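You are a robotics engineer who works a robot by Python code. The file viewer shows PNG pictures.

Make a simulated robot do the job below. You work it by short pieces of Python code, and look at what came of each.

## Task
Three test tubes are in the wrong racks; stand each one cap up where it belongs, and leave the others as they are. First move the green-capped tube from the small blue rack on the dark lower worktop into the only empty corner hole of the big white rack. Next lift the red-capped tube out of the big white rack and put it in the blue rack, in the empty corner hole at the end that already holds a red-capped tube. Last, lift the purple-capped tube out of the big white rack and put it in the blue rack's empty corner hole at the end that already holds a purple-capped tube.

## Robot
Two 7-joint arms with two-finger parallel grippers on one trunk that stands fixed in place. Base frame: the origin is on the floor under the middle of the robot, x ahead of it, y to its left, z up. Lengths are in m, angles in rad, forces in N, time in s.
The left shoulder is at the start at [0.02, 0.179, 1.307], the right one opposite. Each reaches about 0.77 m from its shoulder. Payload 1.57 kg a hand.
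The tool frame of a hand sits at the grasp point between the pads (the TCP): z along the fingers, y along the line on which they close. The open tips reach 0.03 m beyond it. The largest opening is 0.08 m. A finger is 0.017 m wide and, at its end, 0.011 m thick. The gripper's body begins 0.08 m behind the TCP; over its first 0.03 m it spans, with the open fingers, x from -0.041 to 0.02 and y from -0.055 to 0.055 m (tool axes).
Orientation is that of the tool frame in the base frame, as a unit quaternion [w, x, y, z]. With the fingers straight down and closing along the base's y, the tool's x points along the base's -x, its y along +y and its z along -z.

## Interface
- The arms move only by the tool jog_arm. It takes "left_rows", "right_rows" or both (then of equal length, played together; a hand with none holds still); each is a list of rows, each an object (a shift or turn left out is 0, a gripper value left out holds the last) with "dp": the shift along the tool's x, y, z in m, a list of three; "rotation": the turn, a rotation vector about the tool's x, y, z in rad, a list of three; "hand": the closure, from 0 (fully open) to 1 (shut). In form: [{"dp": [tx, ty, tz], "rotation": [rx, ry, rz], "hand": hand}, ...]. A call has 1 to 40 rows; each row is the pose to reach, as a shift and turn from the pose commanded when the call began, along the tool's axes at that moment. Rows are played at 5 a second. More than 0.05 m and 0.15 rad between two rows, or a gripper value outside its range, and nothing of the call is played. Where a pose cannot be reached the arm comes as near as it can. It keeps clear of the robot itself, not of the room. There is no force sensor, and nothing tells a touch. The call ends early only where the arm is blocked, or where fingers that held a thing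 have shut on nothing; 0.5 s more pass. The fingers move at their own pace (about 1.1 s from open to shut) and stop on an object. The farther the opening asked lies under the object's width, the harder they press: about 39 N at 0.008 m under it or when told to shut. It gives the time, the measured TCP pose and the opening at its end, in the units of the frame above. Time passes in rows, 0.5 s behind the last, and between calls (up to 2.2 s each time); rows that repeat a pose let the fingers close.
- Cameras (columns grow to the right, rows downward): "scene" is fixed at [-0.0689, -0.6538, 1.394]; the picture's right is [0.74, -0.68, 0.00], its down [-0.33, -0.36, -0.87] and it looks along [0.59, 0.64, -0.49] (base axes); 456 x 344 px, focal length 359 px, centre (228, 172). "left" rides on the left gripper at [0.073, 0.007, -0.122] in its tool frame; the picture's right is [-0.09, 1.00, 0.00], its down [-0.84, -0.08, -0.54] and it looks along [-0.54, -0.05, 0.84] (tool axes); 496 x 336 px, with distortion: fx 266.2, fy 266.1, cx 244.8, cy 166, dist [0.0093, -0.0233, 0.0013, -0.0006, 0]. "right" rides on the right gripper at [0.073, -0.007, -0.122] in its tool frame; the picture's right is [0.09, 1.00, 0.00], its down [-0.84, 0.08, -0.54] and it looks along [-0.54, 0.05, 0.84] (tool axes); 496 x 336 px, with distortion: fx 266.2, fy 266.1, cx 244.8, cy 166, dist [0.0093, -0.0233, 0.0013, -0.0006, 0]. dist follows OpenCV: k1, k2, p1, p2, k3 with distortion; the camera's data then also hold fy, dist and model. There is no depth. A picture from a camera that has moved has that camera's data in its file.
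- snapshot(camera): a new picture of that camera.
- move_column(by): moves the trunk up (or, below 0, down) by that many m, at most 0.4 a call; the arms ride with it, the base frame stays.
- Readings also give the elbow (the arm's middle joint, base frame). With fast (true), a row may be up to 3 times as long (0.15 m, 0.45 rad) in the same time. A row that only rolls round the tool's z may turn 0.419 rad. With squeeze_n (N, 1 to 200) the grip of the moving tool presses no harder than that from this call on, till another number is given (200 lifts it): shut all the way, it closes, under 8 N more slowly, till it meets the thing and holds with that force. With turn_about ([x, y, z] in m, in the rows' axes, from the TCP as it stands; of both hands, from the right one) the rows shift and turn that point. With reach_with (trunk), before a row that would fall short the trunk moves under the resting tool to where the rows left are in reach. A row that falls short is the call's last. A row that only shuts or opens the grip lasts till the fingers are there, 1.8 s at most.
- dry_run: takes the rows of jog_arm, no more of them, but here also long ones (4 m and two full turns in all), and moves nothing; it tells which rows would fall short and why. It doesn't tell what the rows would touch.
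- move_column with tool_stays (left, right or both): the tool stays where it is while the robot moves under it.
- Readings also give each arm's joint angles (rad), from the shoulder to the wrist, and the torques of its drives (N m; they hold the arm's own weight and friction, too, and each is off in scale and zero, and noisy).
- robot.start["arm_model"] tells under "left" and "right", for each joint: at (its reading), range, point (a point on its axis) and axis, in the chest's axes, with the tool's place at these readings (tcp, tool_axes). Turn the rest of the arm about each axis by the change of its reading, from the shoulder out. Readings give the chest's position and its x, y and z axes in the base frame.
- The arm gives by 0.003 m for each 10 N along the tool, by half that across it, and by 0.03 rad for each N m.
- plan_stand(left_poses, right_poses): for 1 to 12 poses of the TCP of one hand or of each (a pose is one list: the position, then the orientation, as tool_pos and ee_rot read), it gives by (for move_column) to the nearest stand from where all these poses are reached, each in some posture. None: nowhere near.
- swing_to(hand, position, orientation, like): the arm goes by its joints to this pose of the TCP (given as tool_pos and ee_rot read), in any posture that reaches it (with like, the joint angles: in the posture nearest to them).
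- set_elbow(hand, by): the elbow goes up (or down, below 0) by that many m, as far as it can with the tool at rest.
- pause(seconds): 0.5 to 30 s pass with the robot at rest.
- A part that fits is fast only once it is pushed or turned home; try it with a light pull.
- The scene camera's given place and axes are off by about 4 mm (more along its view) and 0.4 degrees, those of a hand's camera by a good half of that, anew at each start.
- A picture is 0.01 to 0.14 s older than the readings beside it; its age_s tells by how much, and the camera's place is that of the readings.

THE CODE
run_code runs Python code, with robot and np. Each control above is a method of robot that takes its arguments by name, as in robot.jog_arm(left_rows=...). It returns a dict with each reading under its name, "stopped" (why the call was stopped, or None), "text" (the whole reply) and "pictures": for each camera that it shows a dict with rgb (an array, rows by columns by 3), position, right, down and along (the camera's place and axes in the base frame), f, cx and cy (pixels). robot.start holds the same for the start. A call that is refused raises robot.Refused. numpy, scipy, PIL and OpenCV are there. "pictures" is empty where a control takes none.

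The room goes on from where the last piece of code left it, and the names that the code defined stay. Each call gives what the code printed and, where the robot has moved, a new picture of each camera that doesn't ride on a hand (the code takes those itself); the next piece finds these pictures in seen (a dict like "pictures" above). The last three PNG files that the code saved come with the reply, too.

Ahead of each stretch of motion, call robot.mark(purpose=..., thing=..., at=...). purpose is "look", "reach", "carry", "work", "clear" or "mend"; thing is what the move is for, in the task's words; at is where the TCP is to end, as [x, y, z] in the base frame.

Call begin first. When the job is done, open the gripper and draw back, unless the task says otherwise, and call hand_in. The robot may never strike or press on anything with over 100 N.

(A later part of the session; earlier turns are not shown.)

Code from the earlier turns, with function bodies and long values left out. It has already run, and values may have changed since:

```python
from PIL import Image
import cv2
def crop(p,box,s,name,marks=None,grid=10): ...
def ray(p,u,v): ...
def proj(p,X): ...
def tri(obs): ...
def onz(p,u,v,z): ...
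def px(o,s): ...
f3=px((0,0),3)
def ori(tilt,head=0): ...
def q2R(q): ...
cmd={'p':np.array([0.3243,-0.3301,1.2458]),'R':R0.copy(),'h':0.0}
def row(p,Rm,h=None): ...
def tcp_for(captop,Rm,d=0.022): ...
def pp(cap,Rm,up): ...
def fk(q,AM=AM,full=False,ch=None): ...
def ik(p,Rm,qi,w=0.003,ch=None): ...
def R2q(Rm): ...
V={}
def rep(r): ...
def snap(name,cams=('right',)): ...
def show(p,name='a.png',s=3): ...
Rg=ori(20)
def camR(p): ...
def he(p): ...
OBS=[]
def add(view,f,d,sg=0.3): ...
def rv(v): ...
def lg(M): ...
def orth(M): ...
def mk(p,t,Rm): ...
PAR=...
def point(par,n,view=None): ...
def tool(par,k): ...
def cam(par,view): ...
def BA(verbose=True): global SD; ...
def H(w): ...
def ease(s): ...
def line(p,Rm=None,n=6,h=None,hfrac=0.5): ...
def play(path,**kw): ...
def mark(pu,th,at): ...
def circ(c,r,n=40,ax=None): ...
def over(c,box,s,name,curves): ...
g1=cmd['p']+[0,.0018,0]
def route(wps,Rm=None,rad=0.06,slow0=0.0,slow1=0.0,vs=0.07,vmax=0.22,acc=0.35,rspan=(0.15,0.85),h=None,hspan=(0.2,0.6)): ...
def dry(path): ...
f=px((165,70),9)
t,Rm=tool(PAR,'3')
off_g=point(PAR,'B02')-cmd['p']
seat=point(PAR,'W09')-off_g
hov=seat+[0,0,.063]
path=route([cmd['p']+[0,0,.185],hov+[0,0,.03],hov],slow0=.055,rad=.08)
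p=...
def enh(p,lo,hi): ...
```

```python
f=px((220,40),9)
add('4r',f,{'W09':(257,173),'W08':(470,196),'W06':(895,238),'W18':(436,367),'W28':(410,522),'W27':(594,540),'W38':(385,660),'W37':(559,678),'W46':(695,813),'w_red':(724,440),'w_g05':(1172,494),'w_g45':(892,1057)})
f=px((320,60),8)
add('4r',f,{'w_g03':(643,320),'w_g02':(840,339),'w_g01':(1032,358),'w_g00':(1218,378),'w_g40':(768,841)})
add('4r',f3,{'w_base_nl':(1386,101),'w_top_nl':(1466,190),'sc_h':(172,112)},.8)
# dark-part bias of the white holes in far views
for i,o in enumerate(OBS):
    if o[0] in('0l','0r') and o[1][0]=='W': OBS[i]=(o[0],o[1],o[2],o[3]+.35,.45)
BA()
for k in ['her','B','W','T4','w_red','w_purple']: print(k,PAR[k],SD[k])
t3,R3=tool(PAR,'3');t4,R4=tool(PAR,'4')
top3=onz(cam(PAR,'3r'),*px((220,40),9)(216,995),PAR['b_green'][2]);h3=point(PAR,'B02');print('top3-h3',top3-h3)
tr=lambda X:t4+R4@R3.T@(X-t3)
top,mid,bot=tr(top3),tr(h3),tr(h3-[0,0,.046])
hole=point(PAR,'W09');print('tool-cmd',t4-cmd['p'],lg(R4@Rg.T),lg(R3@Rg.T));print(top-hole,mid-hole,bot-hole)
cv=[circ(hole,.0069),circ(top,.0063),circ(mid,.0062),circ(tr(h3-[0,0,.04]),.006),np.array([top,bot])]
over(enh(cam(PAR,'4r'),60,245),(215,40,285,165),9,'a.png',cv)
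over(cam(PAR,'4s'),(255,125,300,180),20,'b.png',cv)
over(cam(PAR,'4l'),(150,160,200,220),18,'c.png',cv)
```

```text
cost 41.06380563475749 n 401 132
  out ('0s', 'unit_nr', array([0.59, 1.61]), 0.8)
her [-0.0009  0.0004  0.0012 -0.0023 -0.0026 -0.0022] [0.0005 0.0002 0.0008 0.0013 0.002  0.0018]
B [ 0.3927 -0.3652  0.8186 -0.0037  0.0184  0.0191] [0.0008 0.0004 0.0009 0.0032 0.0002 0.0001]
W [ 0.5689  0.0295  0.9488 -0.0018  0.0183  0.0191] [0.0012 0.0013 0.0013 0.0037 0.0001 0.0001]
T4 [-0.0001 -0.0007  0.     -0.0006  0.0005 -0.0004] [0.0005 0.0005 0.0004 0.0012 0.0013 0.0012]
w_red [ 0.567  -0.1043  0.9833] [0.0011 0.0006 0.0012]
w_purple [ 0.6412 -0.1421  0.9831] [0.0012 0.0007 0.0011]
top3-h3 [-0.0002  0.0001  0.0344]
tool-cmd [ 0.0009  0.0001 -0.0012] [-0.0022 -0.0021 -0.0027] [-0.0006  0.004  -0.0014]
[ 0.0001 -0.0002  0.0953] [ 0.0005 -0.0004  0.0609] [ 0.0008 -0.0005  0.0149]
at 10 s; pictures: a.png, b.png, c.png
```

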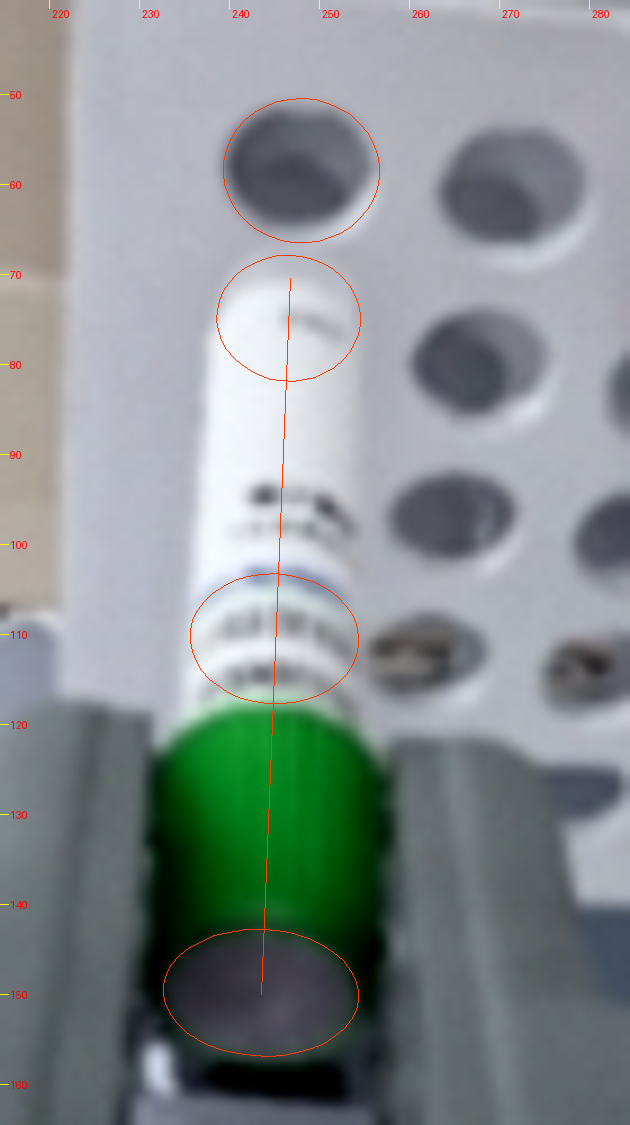

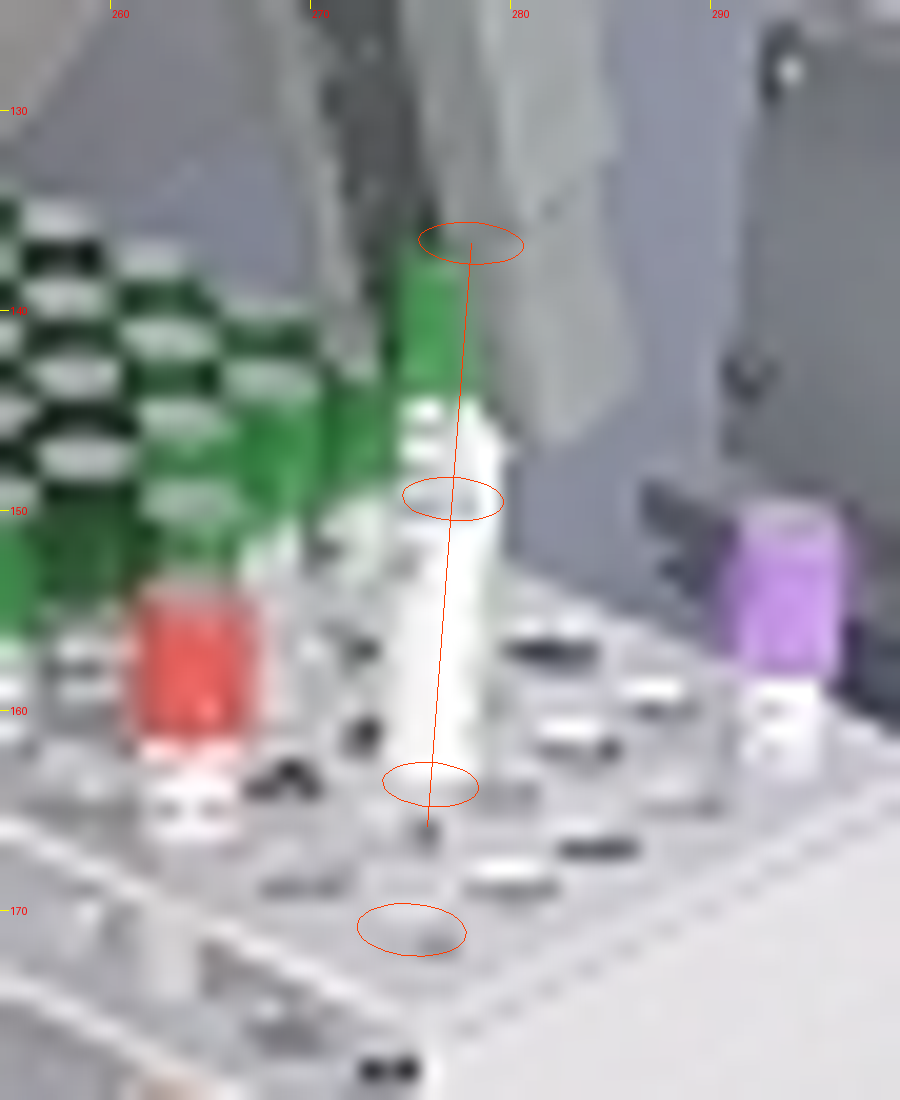

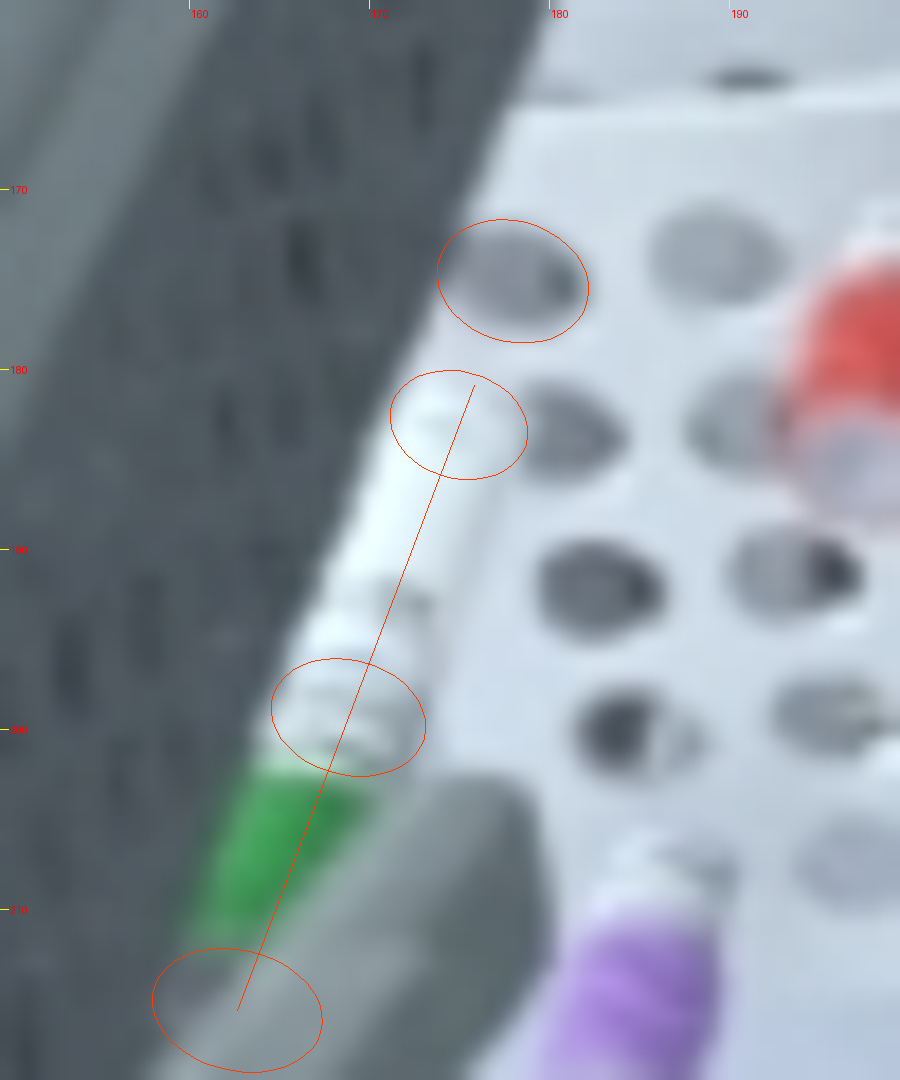

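```python
p0=cmd['p'].copy();c_=np.array([-.0003,.0006,0])
seat=p0+c_+[0,0,-.0605]
mark('carry','green-capped tube into the empty corner hole of the white rack',seat)
r=play([(p0+c_+[0,0,-z],Rg,None) for z in [.004,.011,.017,.022,.026]])
p=snap('5',('right','scene','left'))
crop(enh(V['5r'],60,245),(220,40,370,165),9,'a.png');crop(V['5s'],(220,100,330,200),10,'b.png')
```

```text
t 11.2 stopped None pos [ 0.5597 -0.1421  1.0315] err [0.0007 0.0006 0.0006] roterr [-0.0016 -0.0026 -0.0023] w 0.0149
  q [0.923, 0.353, -0.686, 1.335, 0.602, -1.614, 0.524] tau [19.49, 0.69, 3.31, 3.06, -0.12, 0.36, -0.12] chest [0.0005, -0.0007, 1.306]
at 11 s; pictures: scene, a.png, b.png
```

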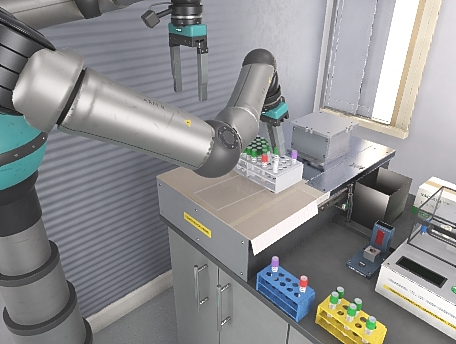

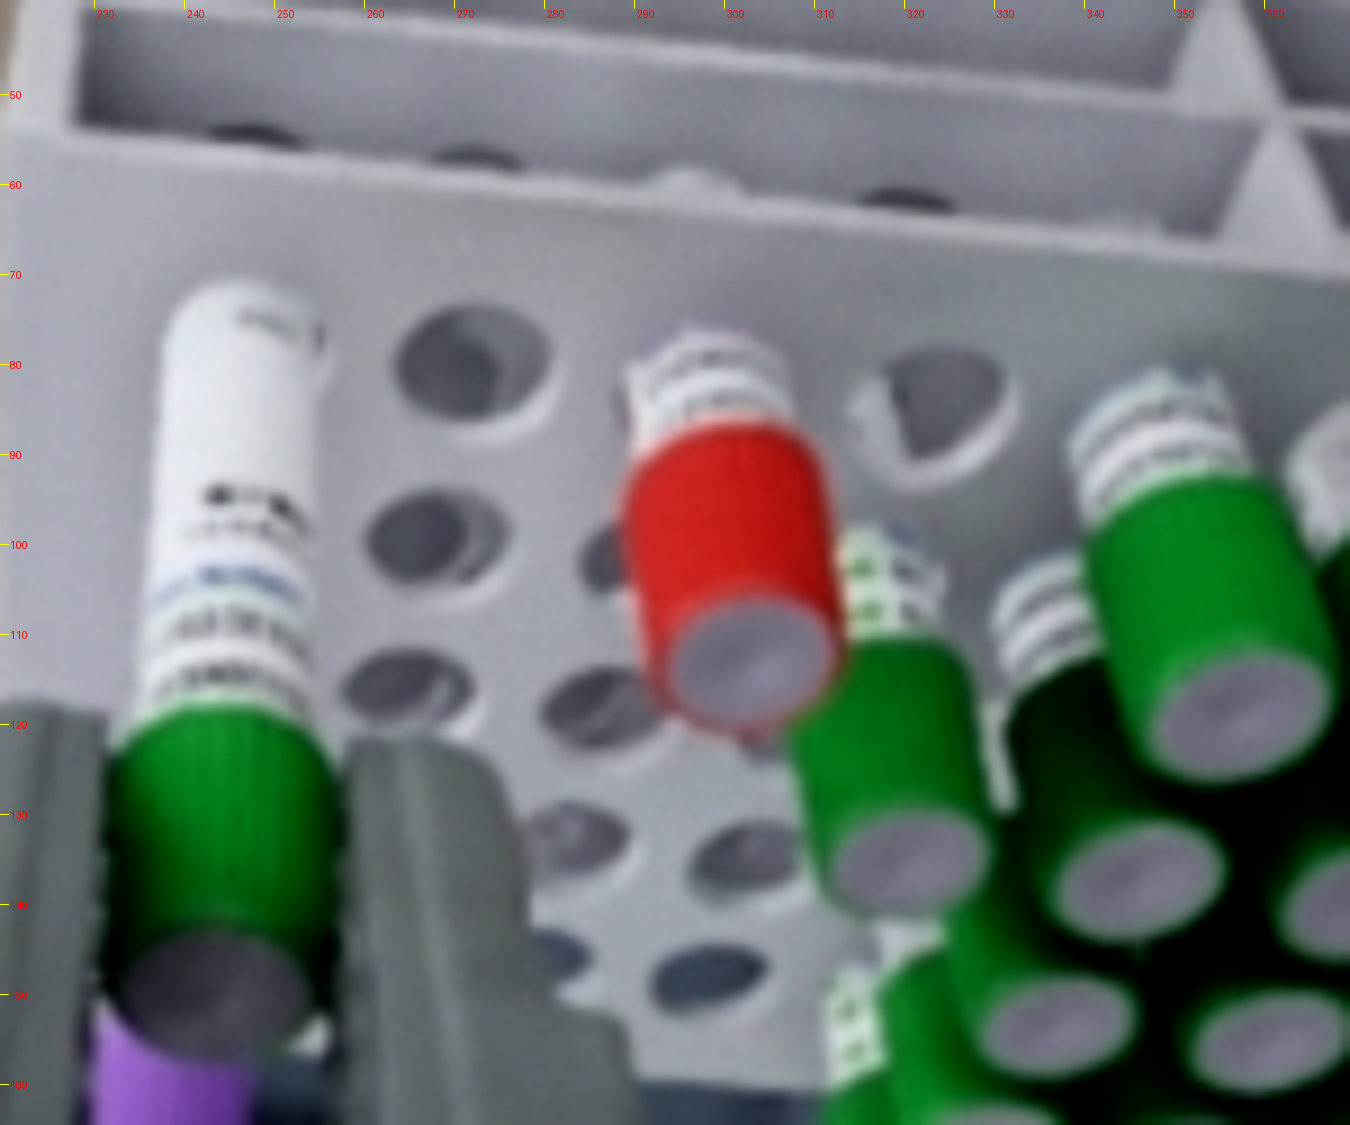

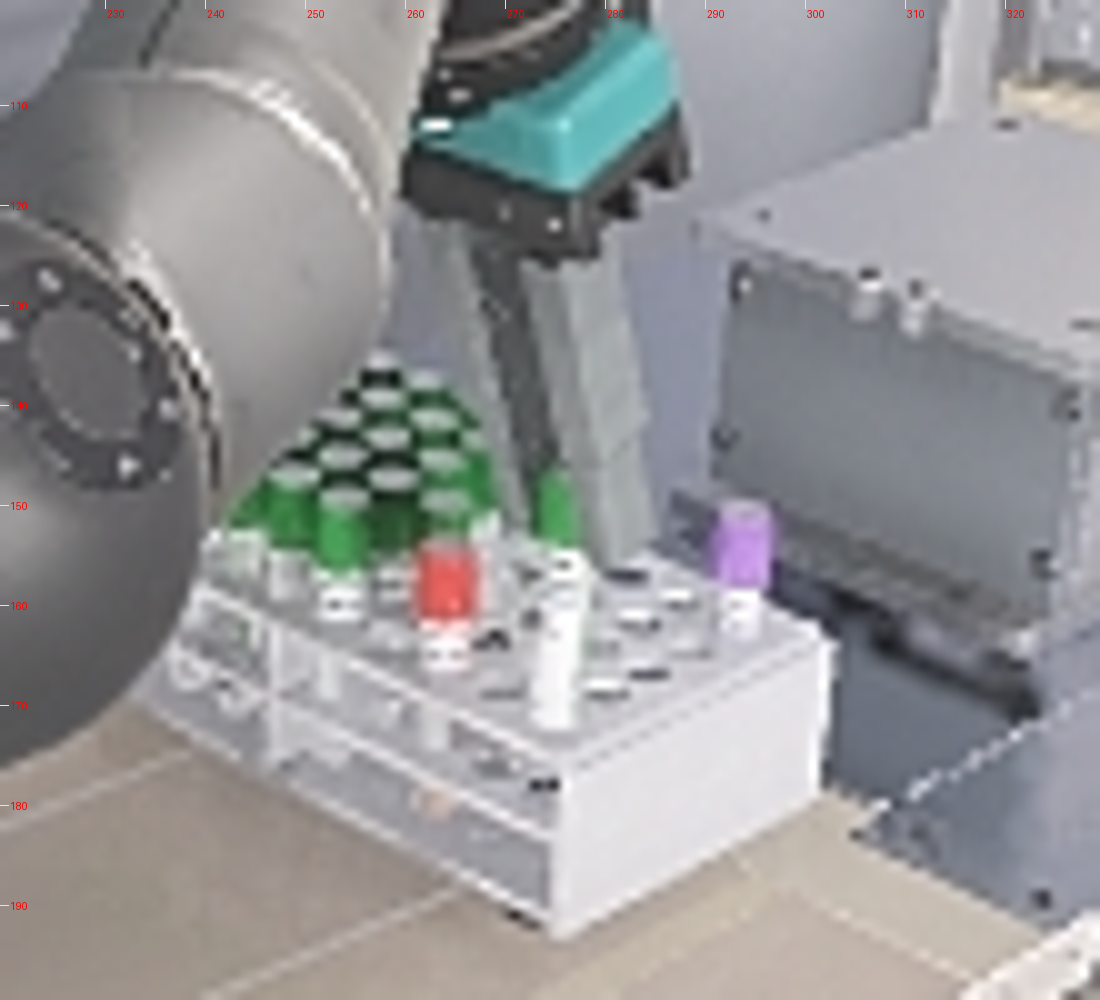

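```python
f=px((220,40),9)
add('5r',f,{'W08':(480,371),'W06':(932,418),'W18':(442,543),'w_red':(751,660),'w_g05':(1238,714)})
seat=seat+[0,.0005,0]
r=play(line(seat,n=6))
p=snap('6',('right','scene','left'))
crop(V['6r'],(200,50,400,190),7,'a.png');crop(V['6s'],(220,100,330,200),10,'b.png')
```

```text
t 12.8 stopped None pos [ 0.559  -0.1421  0.9954] err [-0.      0.0001 -0.001 ] roterr [-0.0016 -0.0026 -0.0023] w 0.0149
  q [0.871, 0.344, -0.702, 1.293, 0.574, -1.531, 0.517] tau [19.12, 0.47, 3.52, 2.97, -0.05, 0.34, -0.12] chest [0.0005, -0.0007, 1.306]
at 13 s; pictures: scene, a.png, b.png
```

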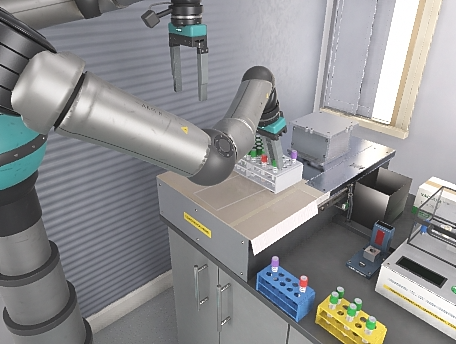

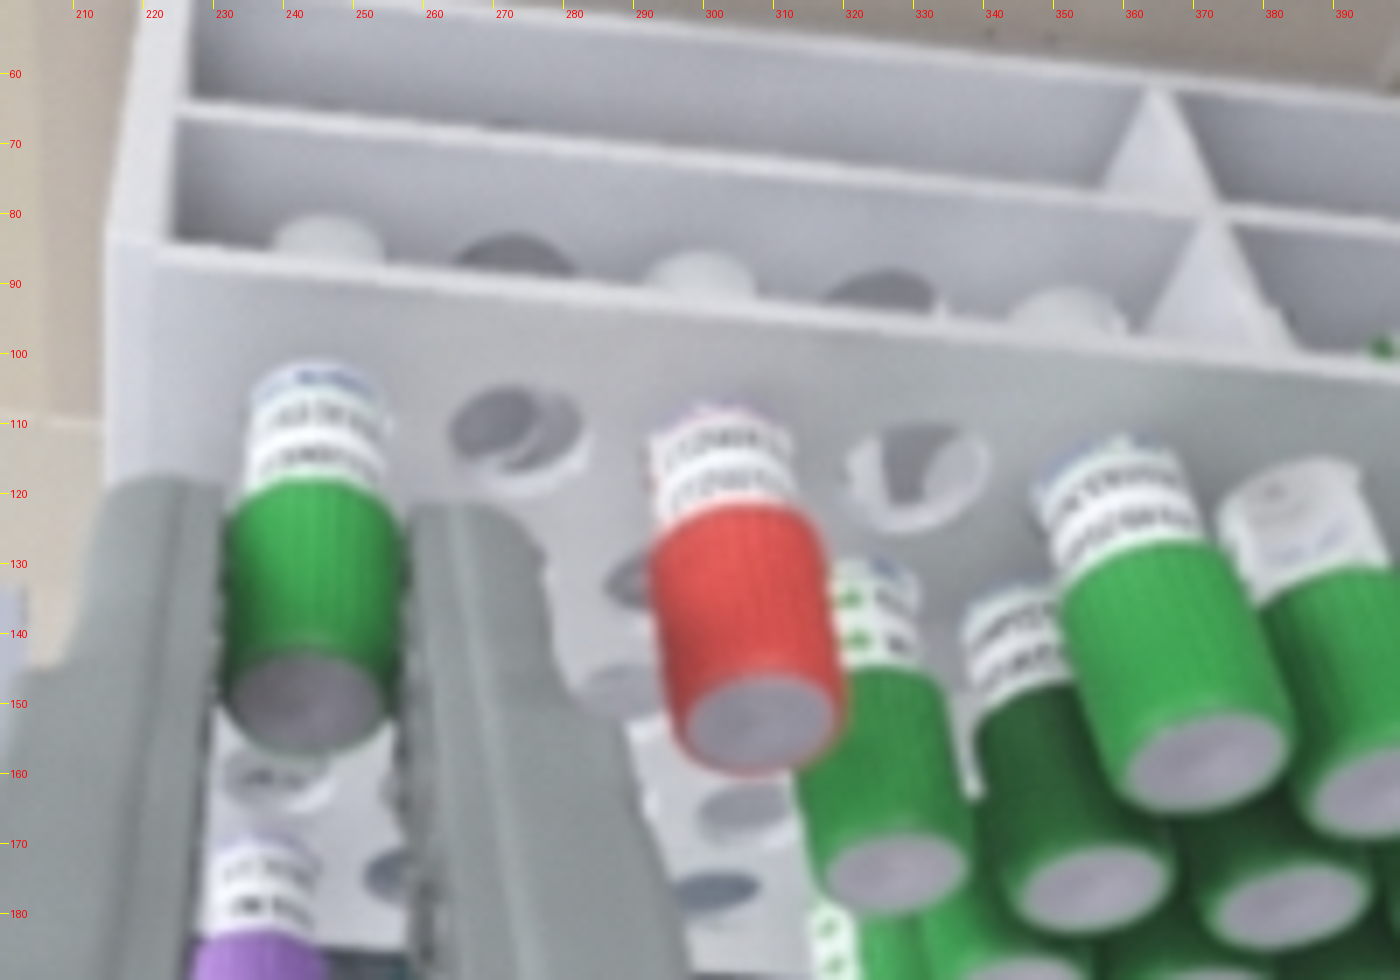

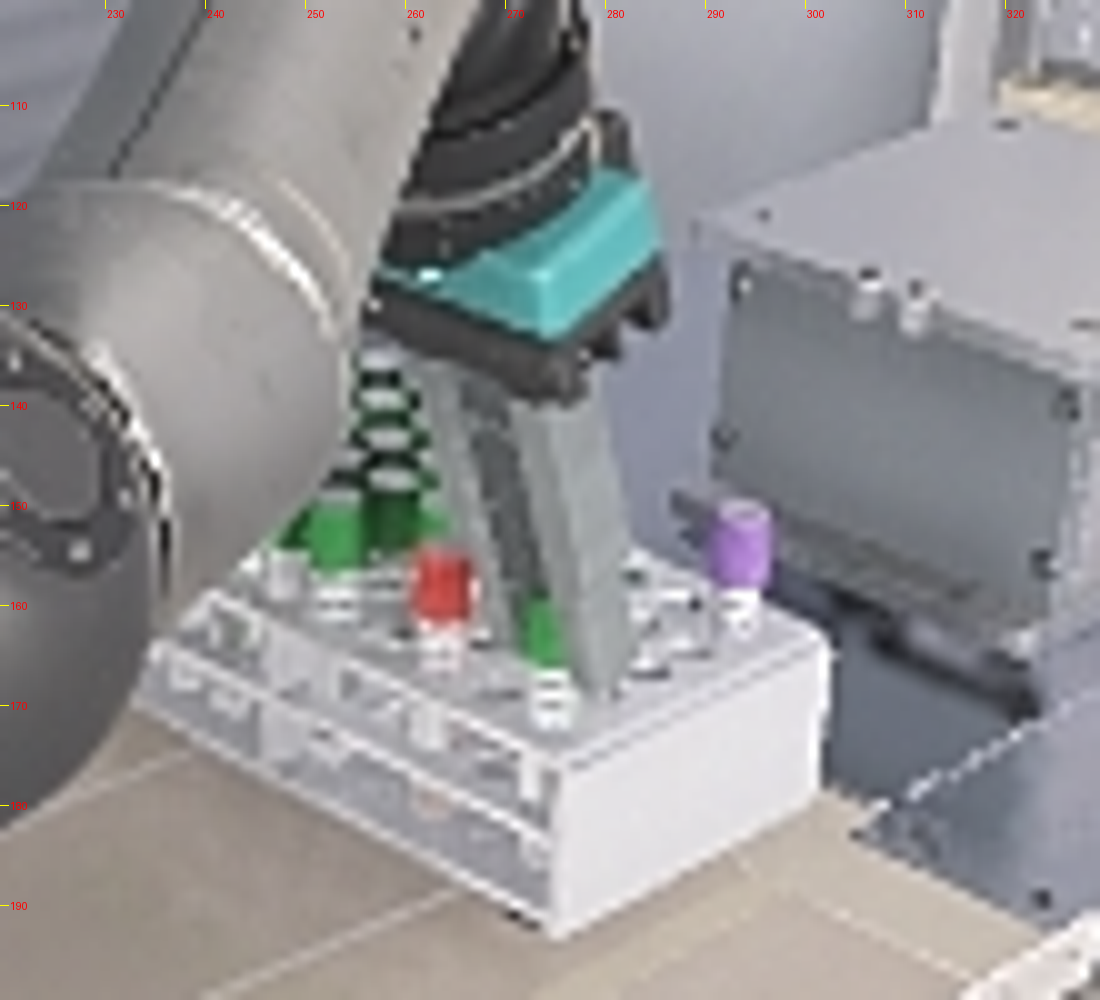

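```python
f=px((200,50),7)
add('6r',f,{'W08':(520,441),'W06':(917,478),'w_red':(761,721),'w_g05':(1207,762)})
BA()
c6=cam(PAR,'6r');zt=PAR['w_red'][2]
n_diag=onz(c6,*f(896,874),zt);n_new=onz(c6,*f(308,702),zt);n15=onz(c6,*f(1093,889),zt)
t6,R6=tool(PAR,'6');print('top now',t6+R6@R3.T@(top3-t3),'red',PAR['w_red'],point(PAR,'W07'),n_diag,n_new,PAR['w_g05'],'tool-cmd',t6-cmd['p'])
def clear(tcp,Rm,w,caps,rc=.0079):
    xs,ys,zs=np.meshgrid(np.linspace(-.0085,.0085,9),np.r_[np.linspace(w/2,w/2+.0115,7),-np.linspace(w/2,w/2+.0115,7)],np.linspace(0,.03,31))
    X=np.stack([xs,ys,zs],-1).reshape(-1,3)@Rm.T+tcp
    return np.array([np.hypot(np.maximum(np.linalg.norm(X[:,:2]-c[:2],axis=1)-rc,0),np.maximum(X[:,2]-c[2],0)).min() for c in caps])*1000
for tl in [15,20]:
  for hd in [0,15,25,30,35,40,45]:
    Rm=ori(tl,hd);print(tl,hd,clear(tcp_for(PAR['w_red'],Rm),Rm,.025,[n_diag,n_new,PAR['w_g05'],n15]).round(1))
a=np.concatenate([V[k]['rgb'][135:235,160:305] for k in ['4l','6l']],0);Image.fromarray(a).resize((145*6,200*6),Image.BICUBIC).save('a.png')
g=lambda k:cv2.cvtColor(V[k]['rgb'][140:225,225:300],cv2.COLOR_RGB2GRAY).astype(np.float32)
print(cv2.findTransformECC(g('4l'),g('6l'),np.eye(2,3,dtype=np.float32),cv2.MOTION_EUCLIDEAN))
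```

```text
cost 58.93445693358586 n 455 144
  out ('0s', 'unit_nr', array([0.61, 1.63]), 0.8)
  out ('6r', 'w_g05', array([-1.34,  0.38]), 0.3)
top now [ 0.5682 -0.1421  0.9838] red [ 0.5668 -0.104   0.9829] [ 0.5681 -0.104   0.9493] [ 0.5867 -0.0859  0.9829] [ 0.5691 -0.1421  0.9829] [ 0.5674 -0.0664  0.9832] tool-cmd [ 0.0007 -0.0002 -0.0011]
15 0 [1.6 6.2 5.7 8. ]
15 15 [ 5.6  5.4  4.2 11.5]
15 25 [ 8.1  3.8  3.7 15.3]
15 30 [ 9.4  3.6  4.3 17.3]
15 35 [10.8  4.1  5.5 19.1]
15 40 [12.2  5.   7.1 20.6]
15 45 [12.1  6.5  8.9 21.8]
20 0 [1.2 6.2 5.7 7.7]
20 15 [ 5.2  5.4  4.2 11.1]
20 25 [ 7.6  3.6  3.4 14.8]
20 30 [ 9.   3.1  4.  16.9]
20 35 [10.4  3.2  5.1 18.6]
20 40 [11.8  4.   6.7 20.1]
20 45 [11.7  5.3  8.5 21.3]
(0.9891730513994099, array([[ 1.    , -0.0037,  0.2913],
       [ 0.0037,  1.    , -0.2171]], dtype=float32))
at 13 s; pictures: a.png
```

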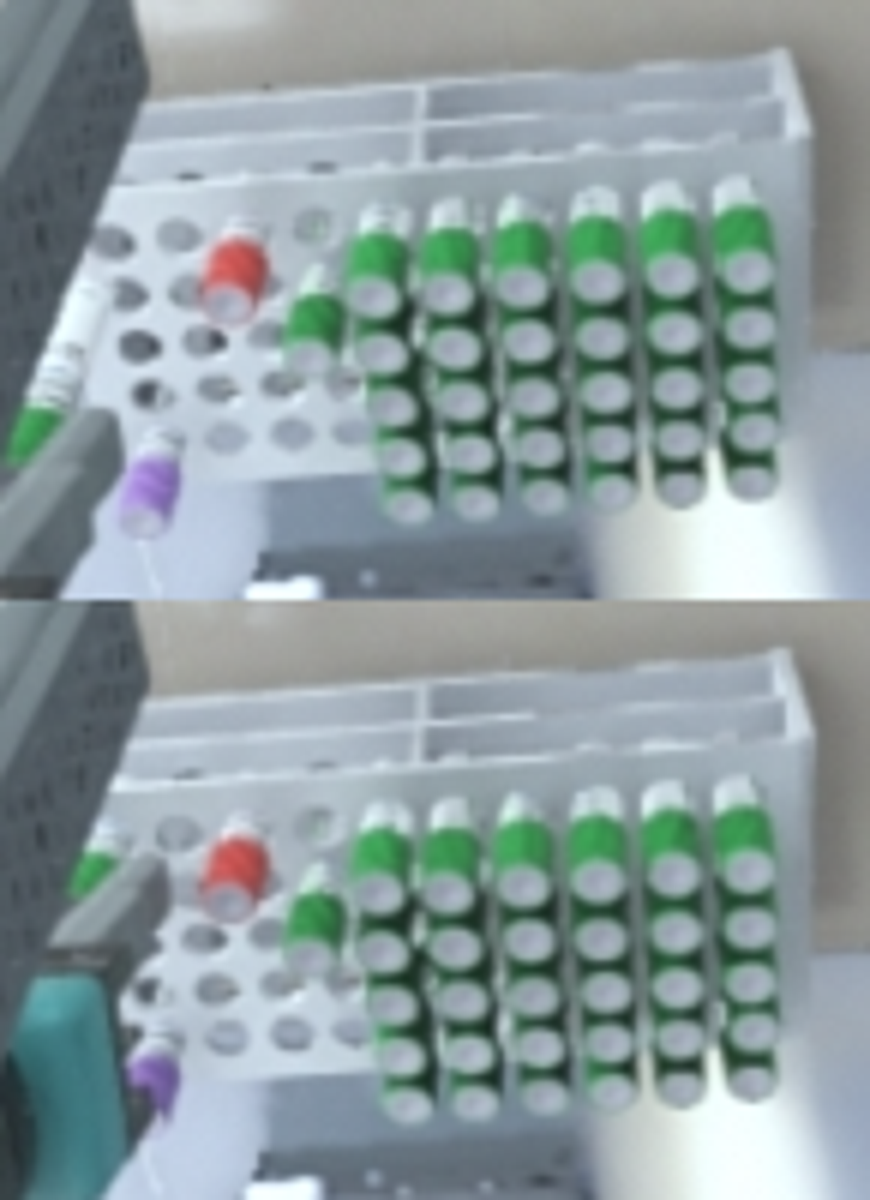

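```python
red_now=onz(c6,*f(761,721),zt);print(red_now)
Rr=ori(17,43)
g2=tcp_for(red_now,Rr)-[.0005,-.0003,-.0008]
up=cmd['p']+[0,0,.045]
path=route([up,g2+[0,0,.047],g2],Rr,rad=.02,slow0=.025,slow1=.026,vs=.05,vmax=.05,rspan=(.2,.8))
print(len(path),max(np.linalg.norm(lg(a[1]@b[1].T)) for a,b in zip(path,path[1:])))
for a in path: print(a[0],clear(a[0],a[1],.025,[n_diag,n_new,PAR['w_g05'],n15,red_now]).round(1))
dry(path)
```

```text
[ 0.5668 -0.1042  0.9829]
12 0.13554700436493608
[ 0.559  -0.1422  1.0031] [25.7  4.5 43.8 43.9  6. ]
[ 0.559  -0.1422  1.013 ] [26.1  4.8 43.9 44.1  6.1]
[ 0.559  -0.1421  1.0228] [29.3 11.1 44.9 45.9 11.4]
[ 0.5592 -0.1403  1.0324] [33.4 19.  46.1 47.4 19.6]
[ 0.5597 -0.1339  1.0396] [35.8 25.6 44.2 46.2 25.9]
[ 0.5604 -0.1243  1.0415] [35.3 27.5 38.7 41.9 27.7]
[ 0.5611 -0.115   1.0389] [32.1 24.9 31.8 36.5 24.9]
[ 0.5615 -0.1095  1.031 ] [24.6 18.5 22.8 29.8 17.6]
[ 0.5616 -0.1083  1.0212] [17.7 12.8 14.1 24.3  9.1]
[ 0.5616 -0.1083  1.0113] [12.8  9.9  8.5 21.6  4. ]
[ 0.5616 -0.1083  1.0015] [12.6  7.2  8.3 21.5  4. ]
[ 0.5616 -0.1083  0.9948] [12.6  5.4  8.3 21.5  4. ]
every row is in reach
at 13 s; pictures: scene
```

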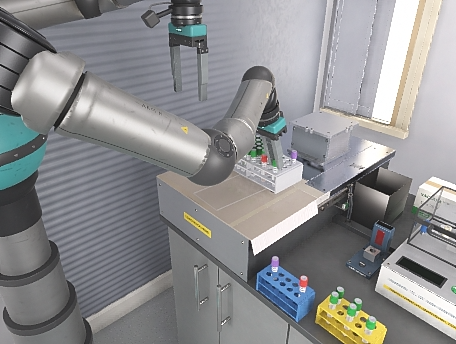

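```python
OBS[:]=[o for o in OBS if o[0]!='6r'];PAR.pop('T6')
g2=tcp_for(red_now,Rr)+[-.0002,0,.0008]
mark('clear','green-capped tube, seated in the white rack',cmd['p'])
r=play([(cmd['p'],Rg,H(.0255))])
path=route([cmd['p']+[0,0,.042],g2+[0,0,.044],g2],Rr,rad=.02,slow0=.025,slow1=.026,vs=.046,vmax=.046,rspan=(.2,.8))
if r['right_gripper_width']>0.022:
    mark('reach','red-capped tube in the white rack',g2)
    r=play(path)
p=snap('7',('right','scene','left'));show(p,'c.png')
crop(V['7r'],(160,60,360,200),7,'a.png');crop(V['7s'],(220,100,330,200),10,'b.png')
```

```text
t 13.4 stopped None pos [ 0.5589 -0.1422  0.9971] err [-0.0001 -0.      0.0007] roterr [ 0.0003 -0.0026 -0.002 ] w 0.0256
  q [0.873, 0.344, -0.7, 1.295, 0.574, -1.532, 0.517] tau [19.17, 0.73, 3.02, 2.97, -0.16, 0.41, -0.08] chest [0.0005, -0.0007, 1.306]
t 16.3 stopped None pos [ 0.561  -0.1084  0.9947] err [-0.0009  0.0002 -0.0001] roterr [ 0.0022 -0.0023  0.003 ] w 0.0256
  q [0.977, 0.311, -0.749, 1.082, 0.864, -1.471, -0.297] tau [20.41, 0.17, 3.34, 3.07, -0.03, 0.38, -0.05] chest [0.0005, -0.0007, 1.306]
at 16 s; pictures: scene, c.png, a.png, b.png
```

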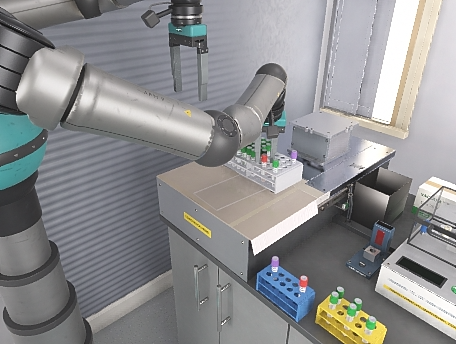

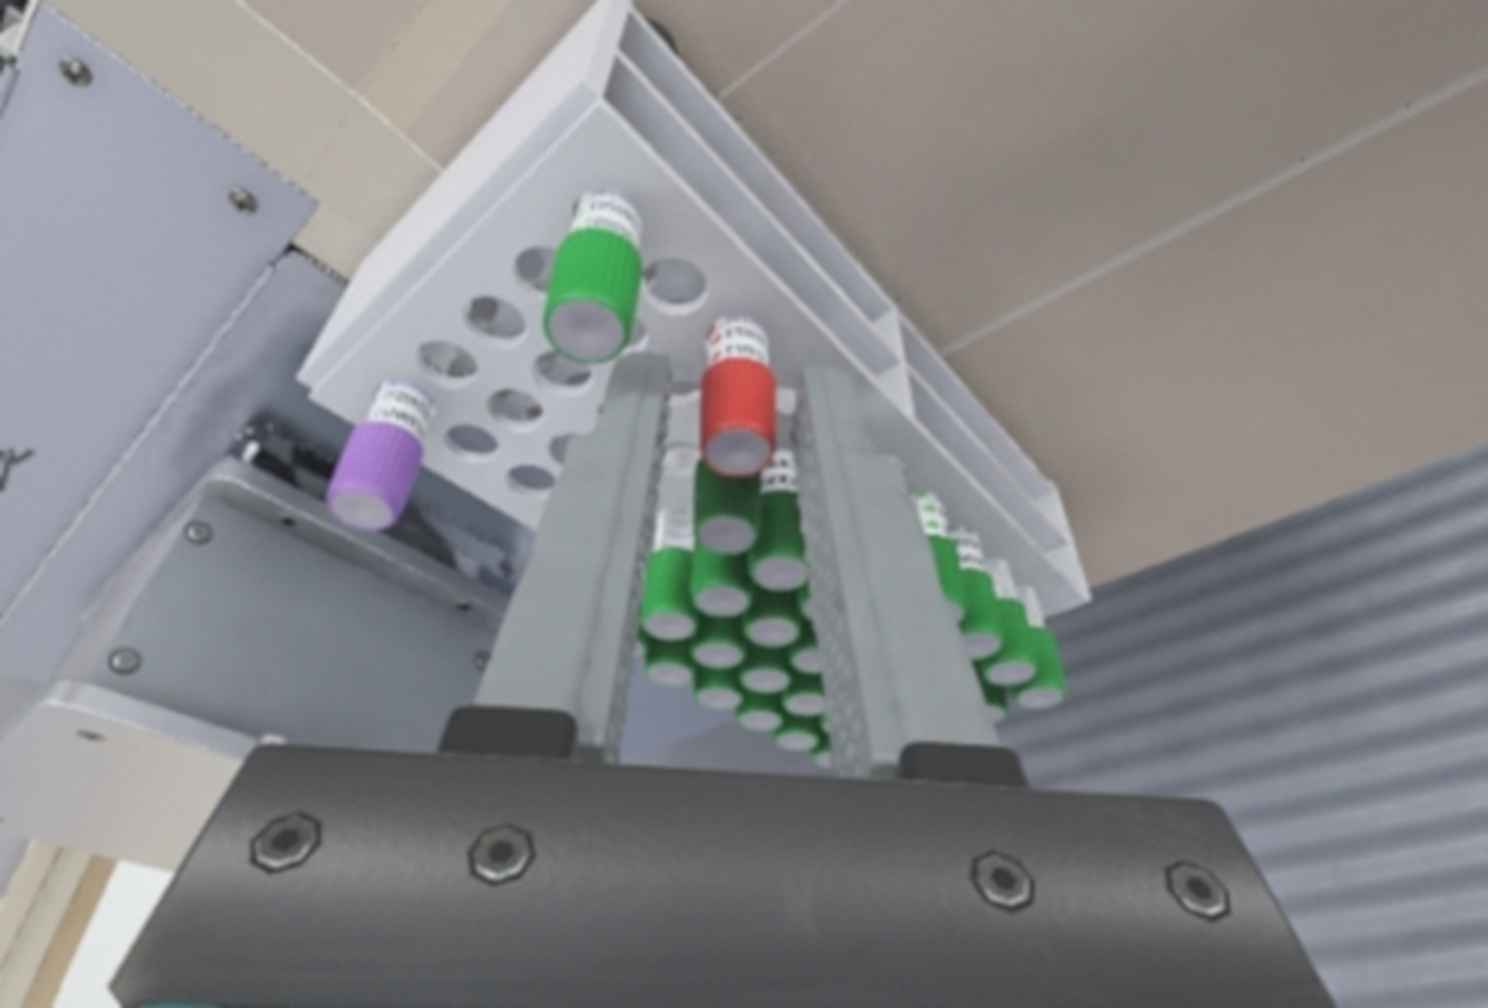

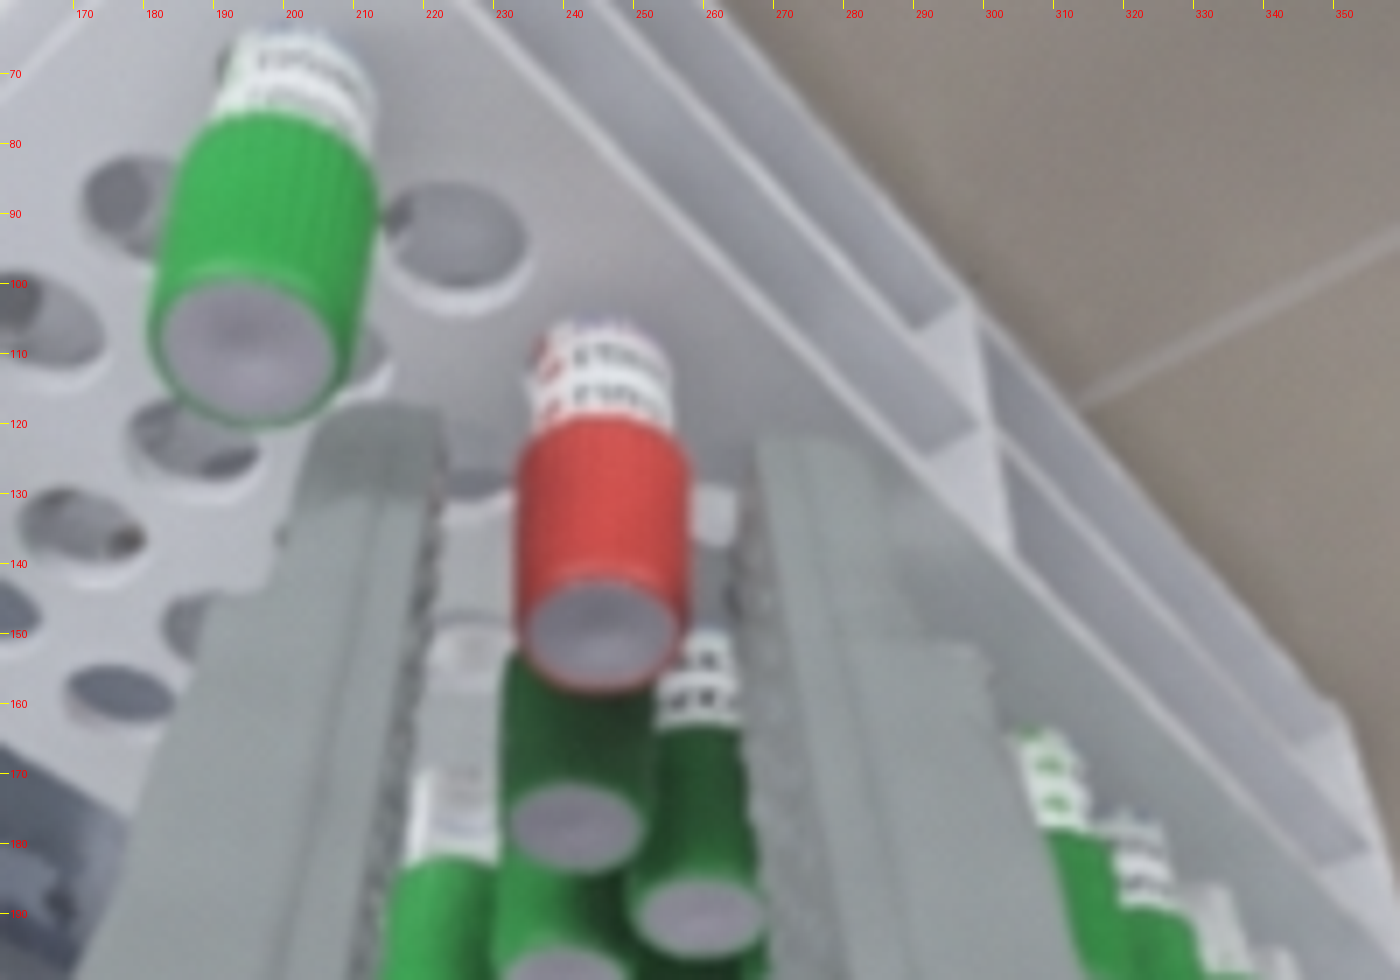

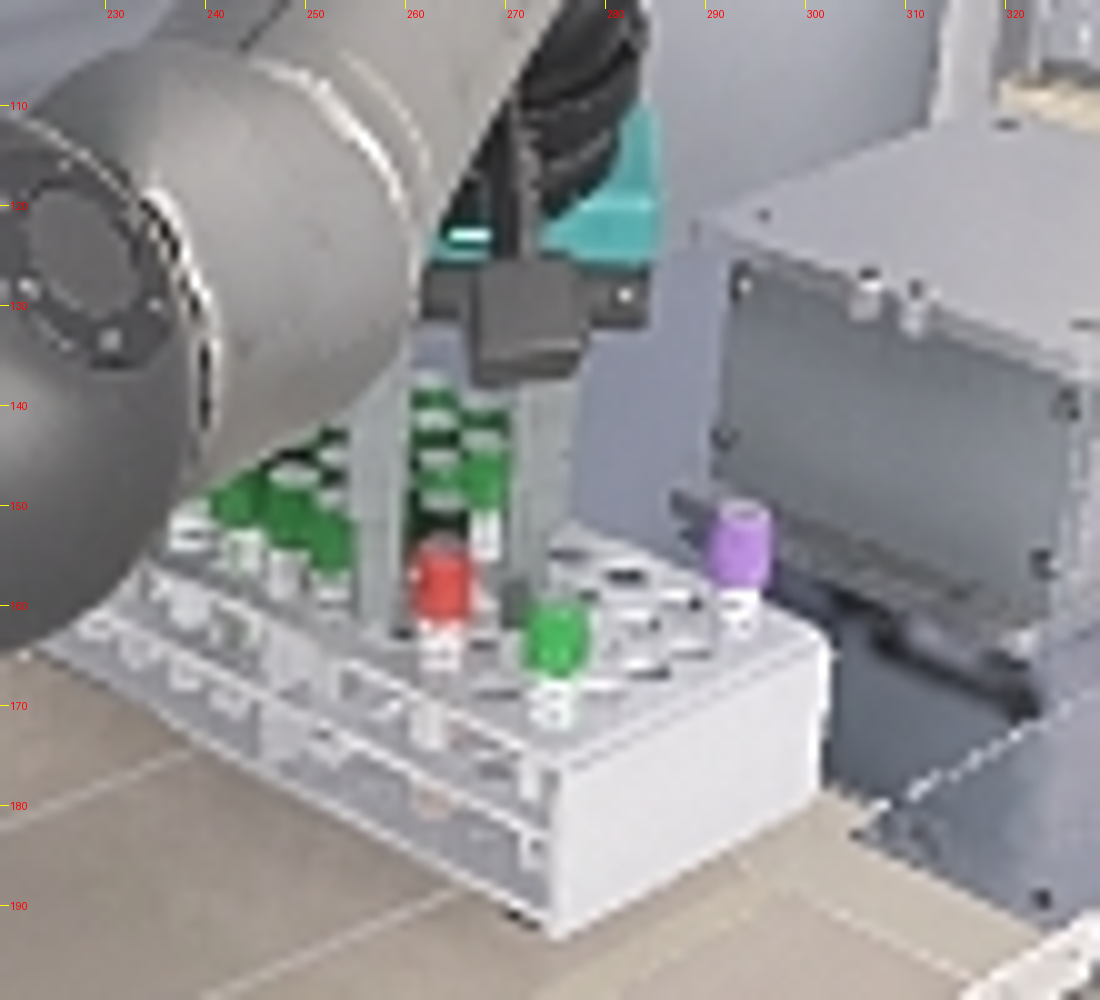

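```python
g2=cmd['p']+Rr[:,1]*.0005
mark('reach','red-capped tube in the white rack',g2)
r=play([(g2,Rr,H(.020)),(g2,Rr,1.0)],squeeze_n=18)
p=snap('8',('right','scene','left'))
crop(V['8r'],(100,55,280,185),8,'a.png');crop(V['7r'],(100,55,280,185),8,'b.png')
```

```text
t 17.6 stopped None pos [ 0.561  -0.1081  0.9948] err [-0.0005  0.0002  0.    ] roterr [ 0.0022 -0.0023  0.003 ] w 0.0147
  q [0.977, 0.311, -0.749, 1.084, 0.864, -1.471, -0.297] tau [20.92, 0.32, 3.27, 2.85, 0.04, 0.33, -0.12] chest [0.0005, -0.0007, 1.306]
at 18 s; pictures: scene, a.png, b.png
```

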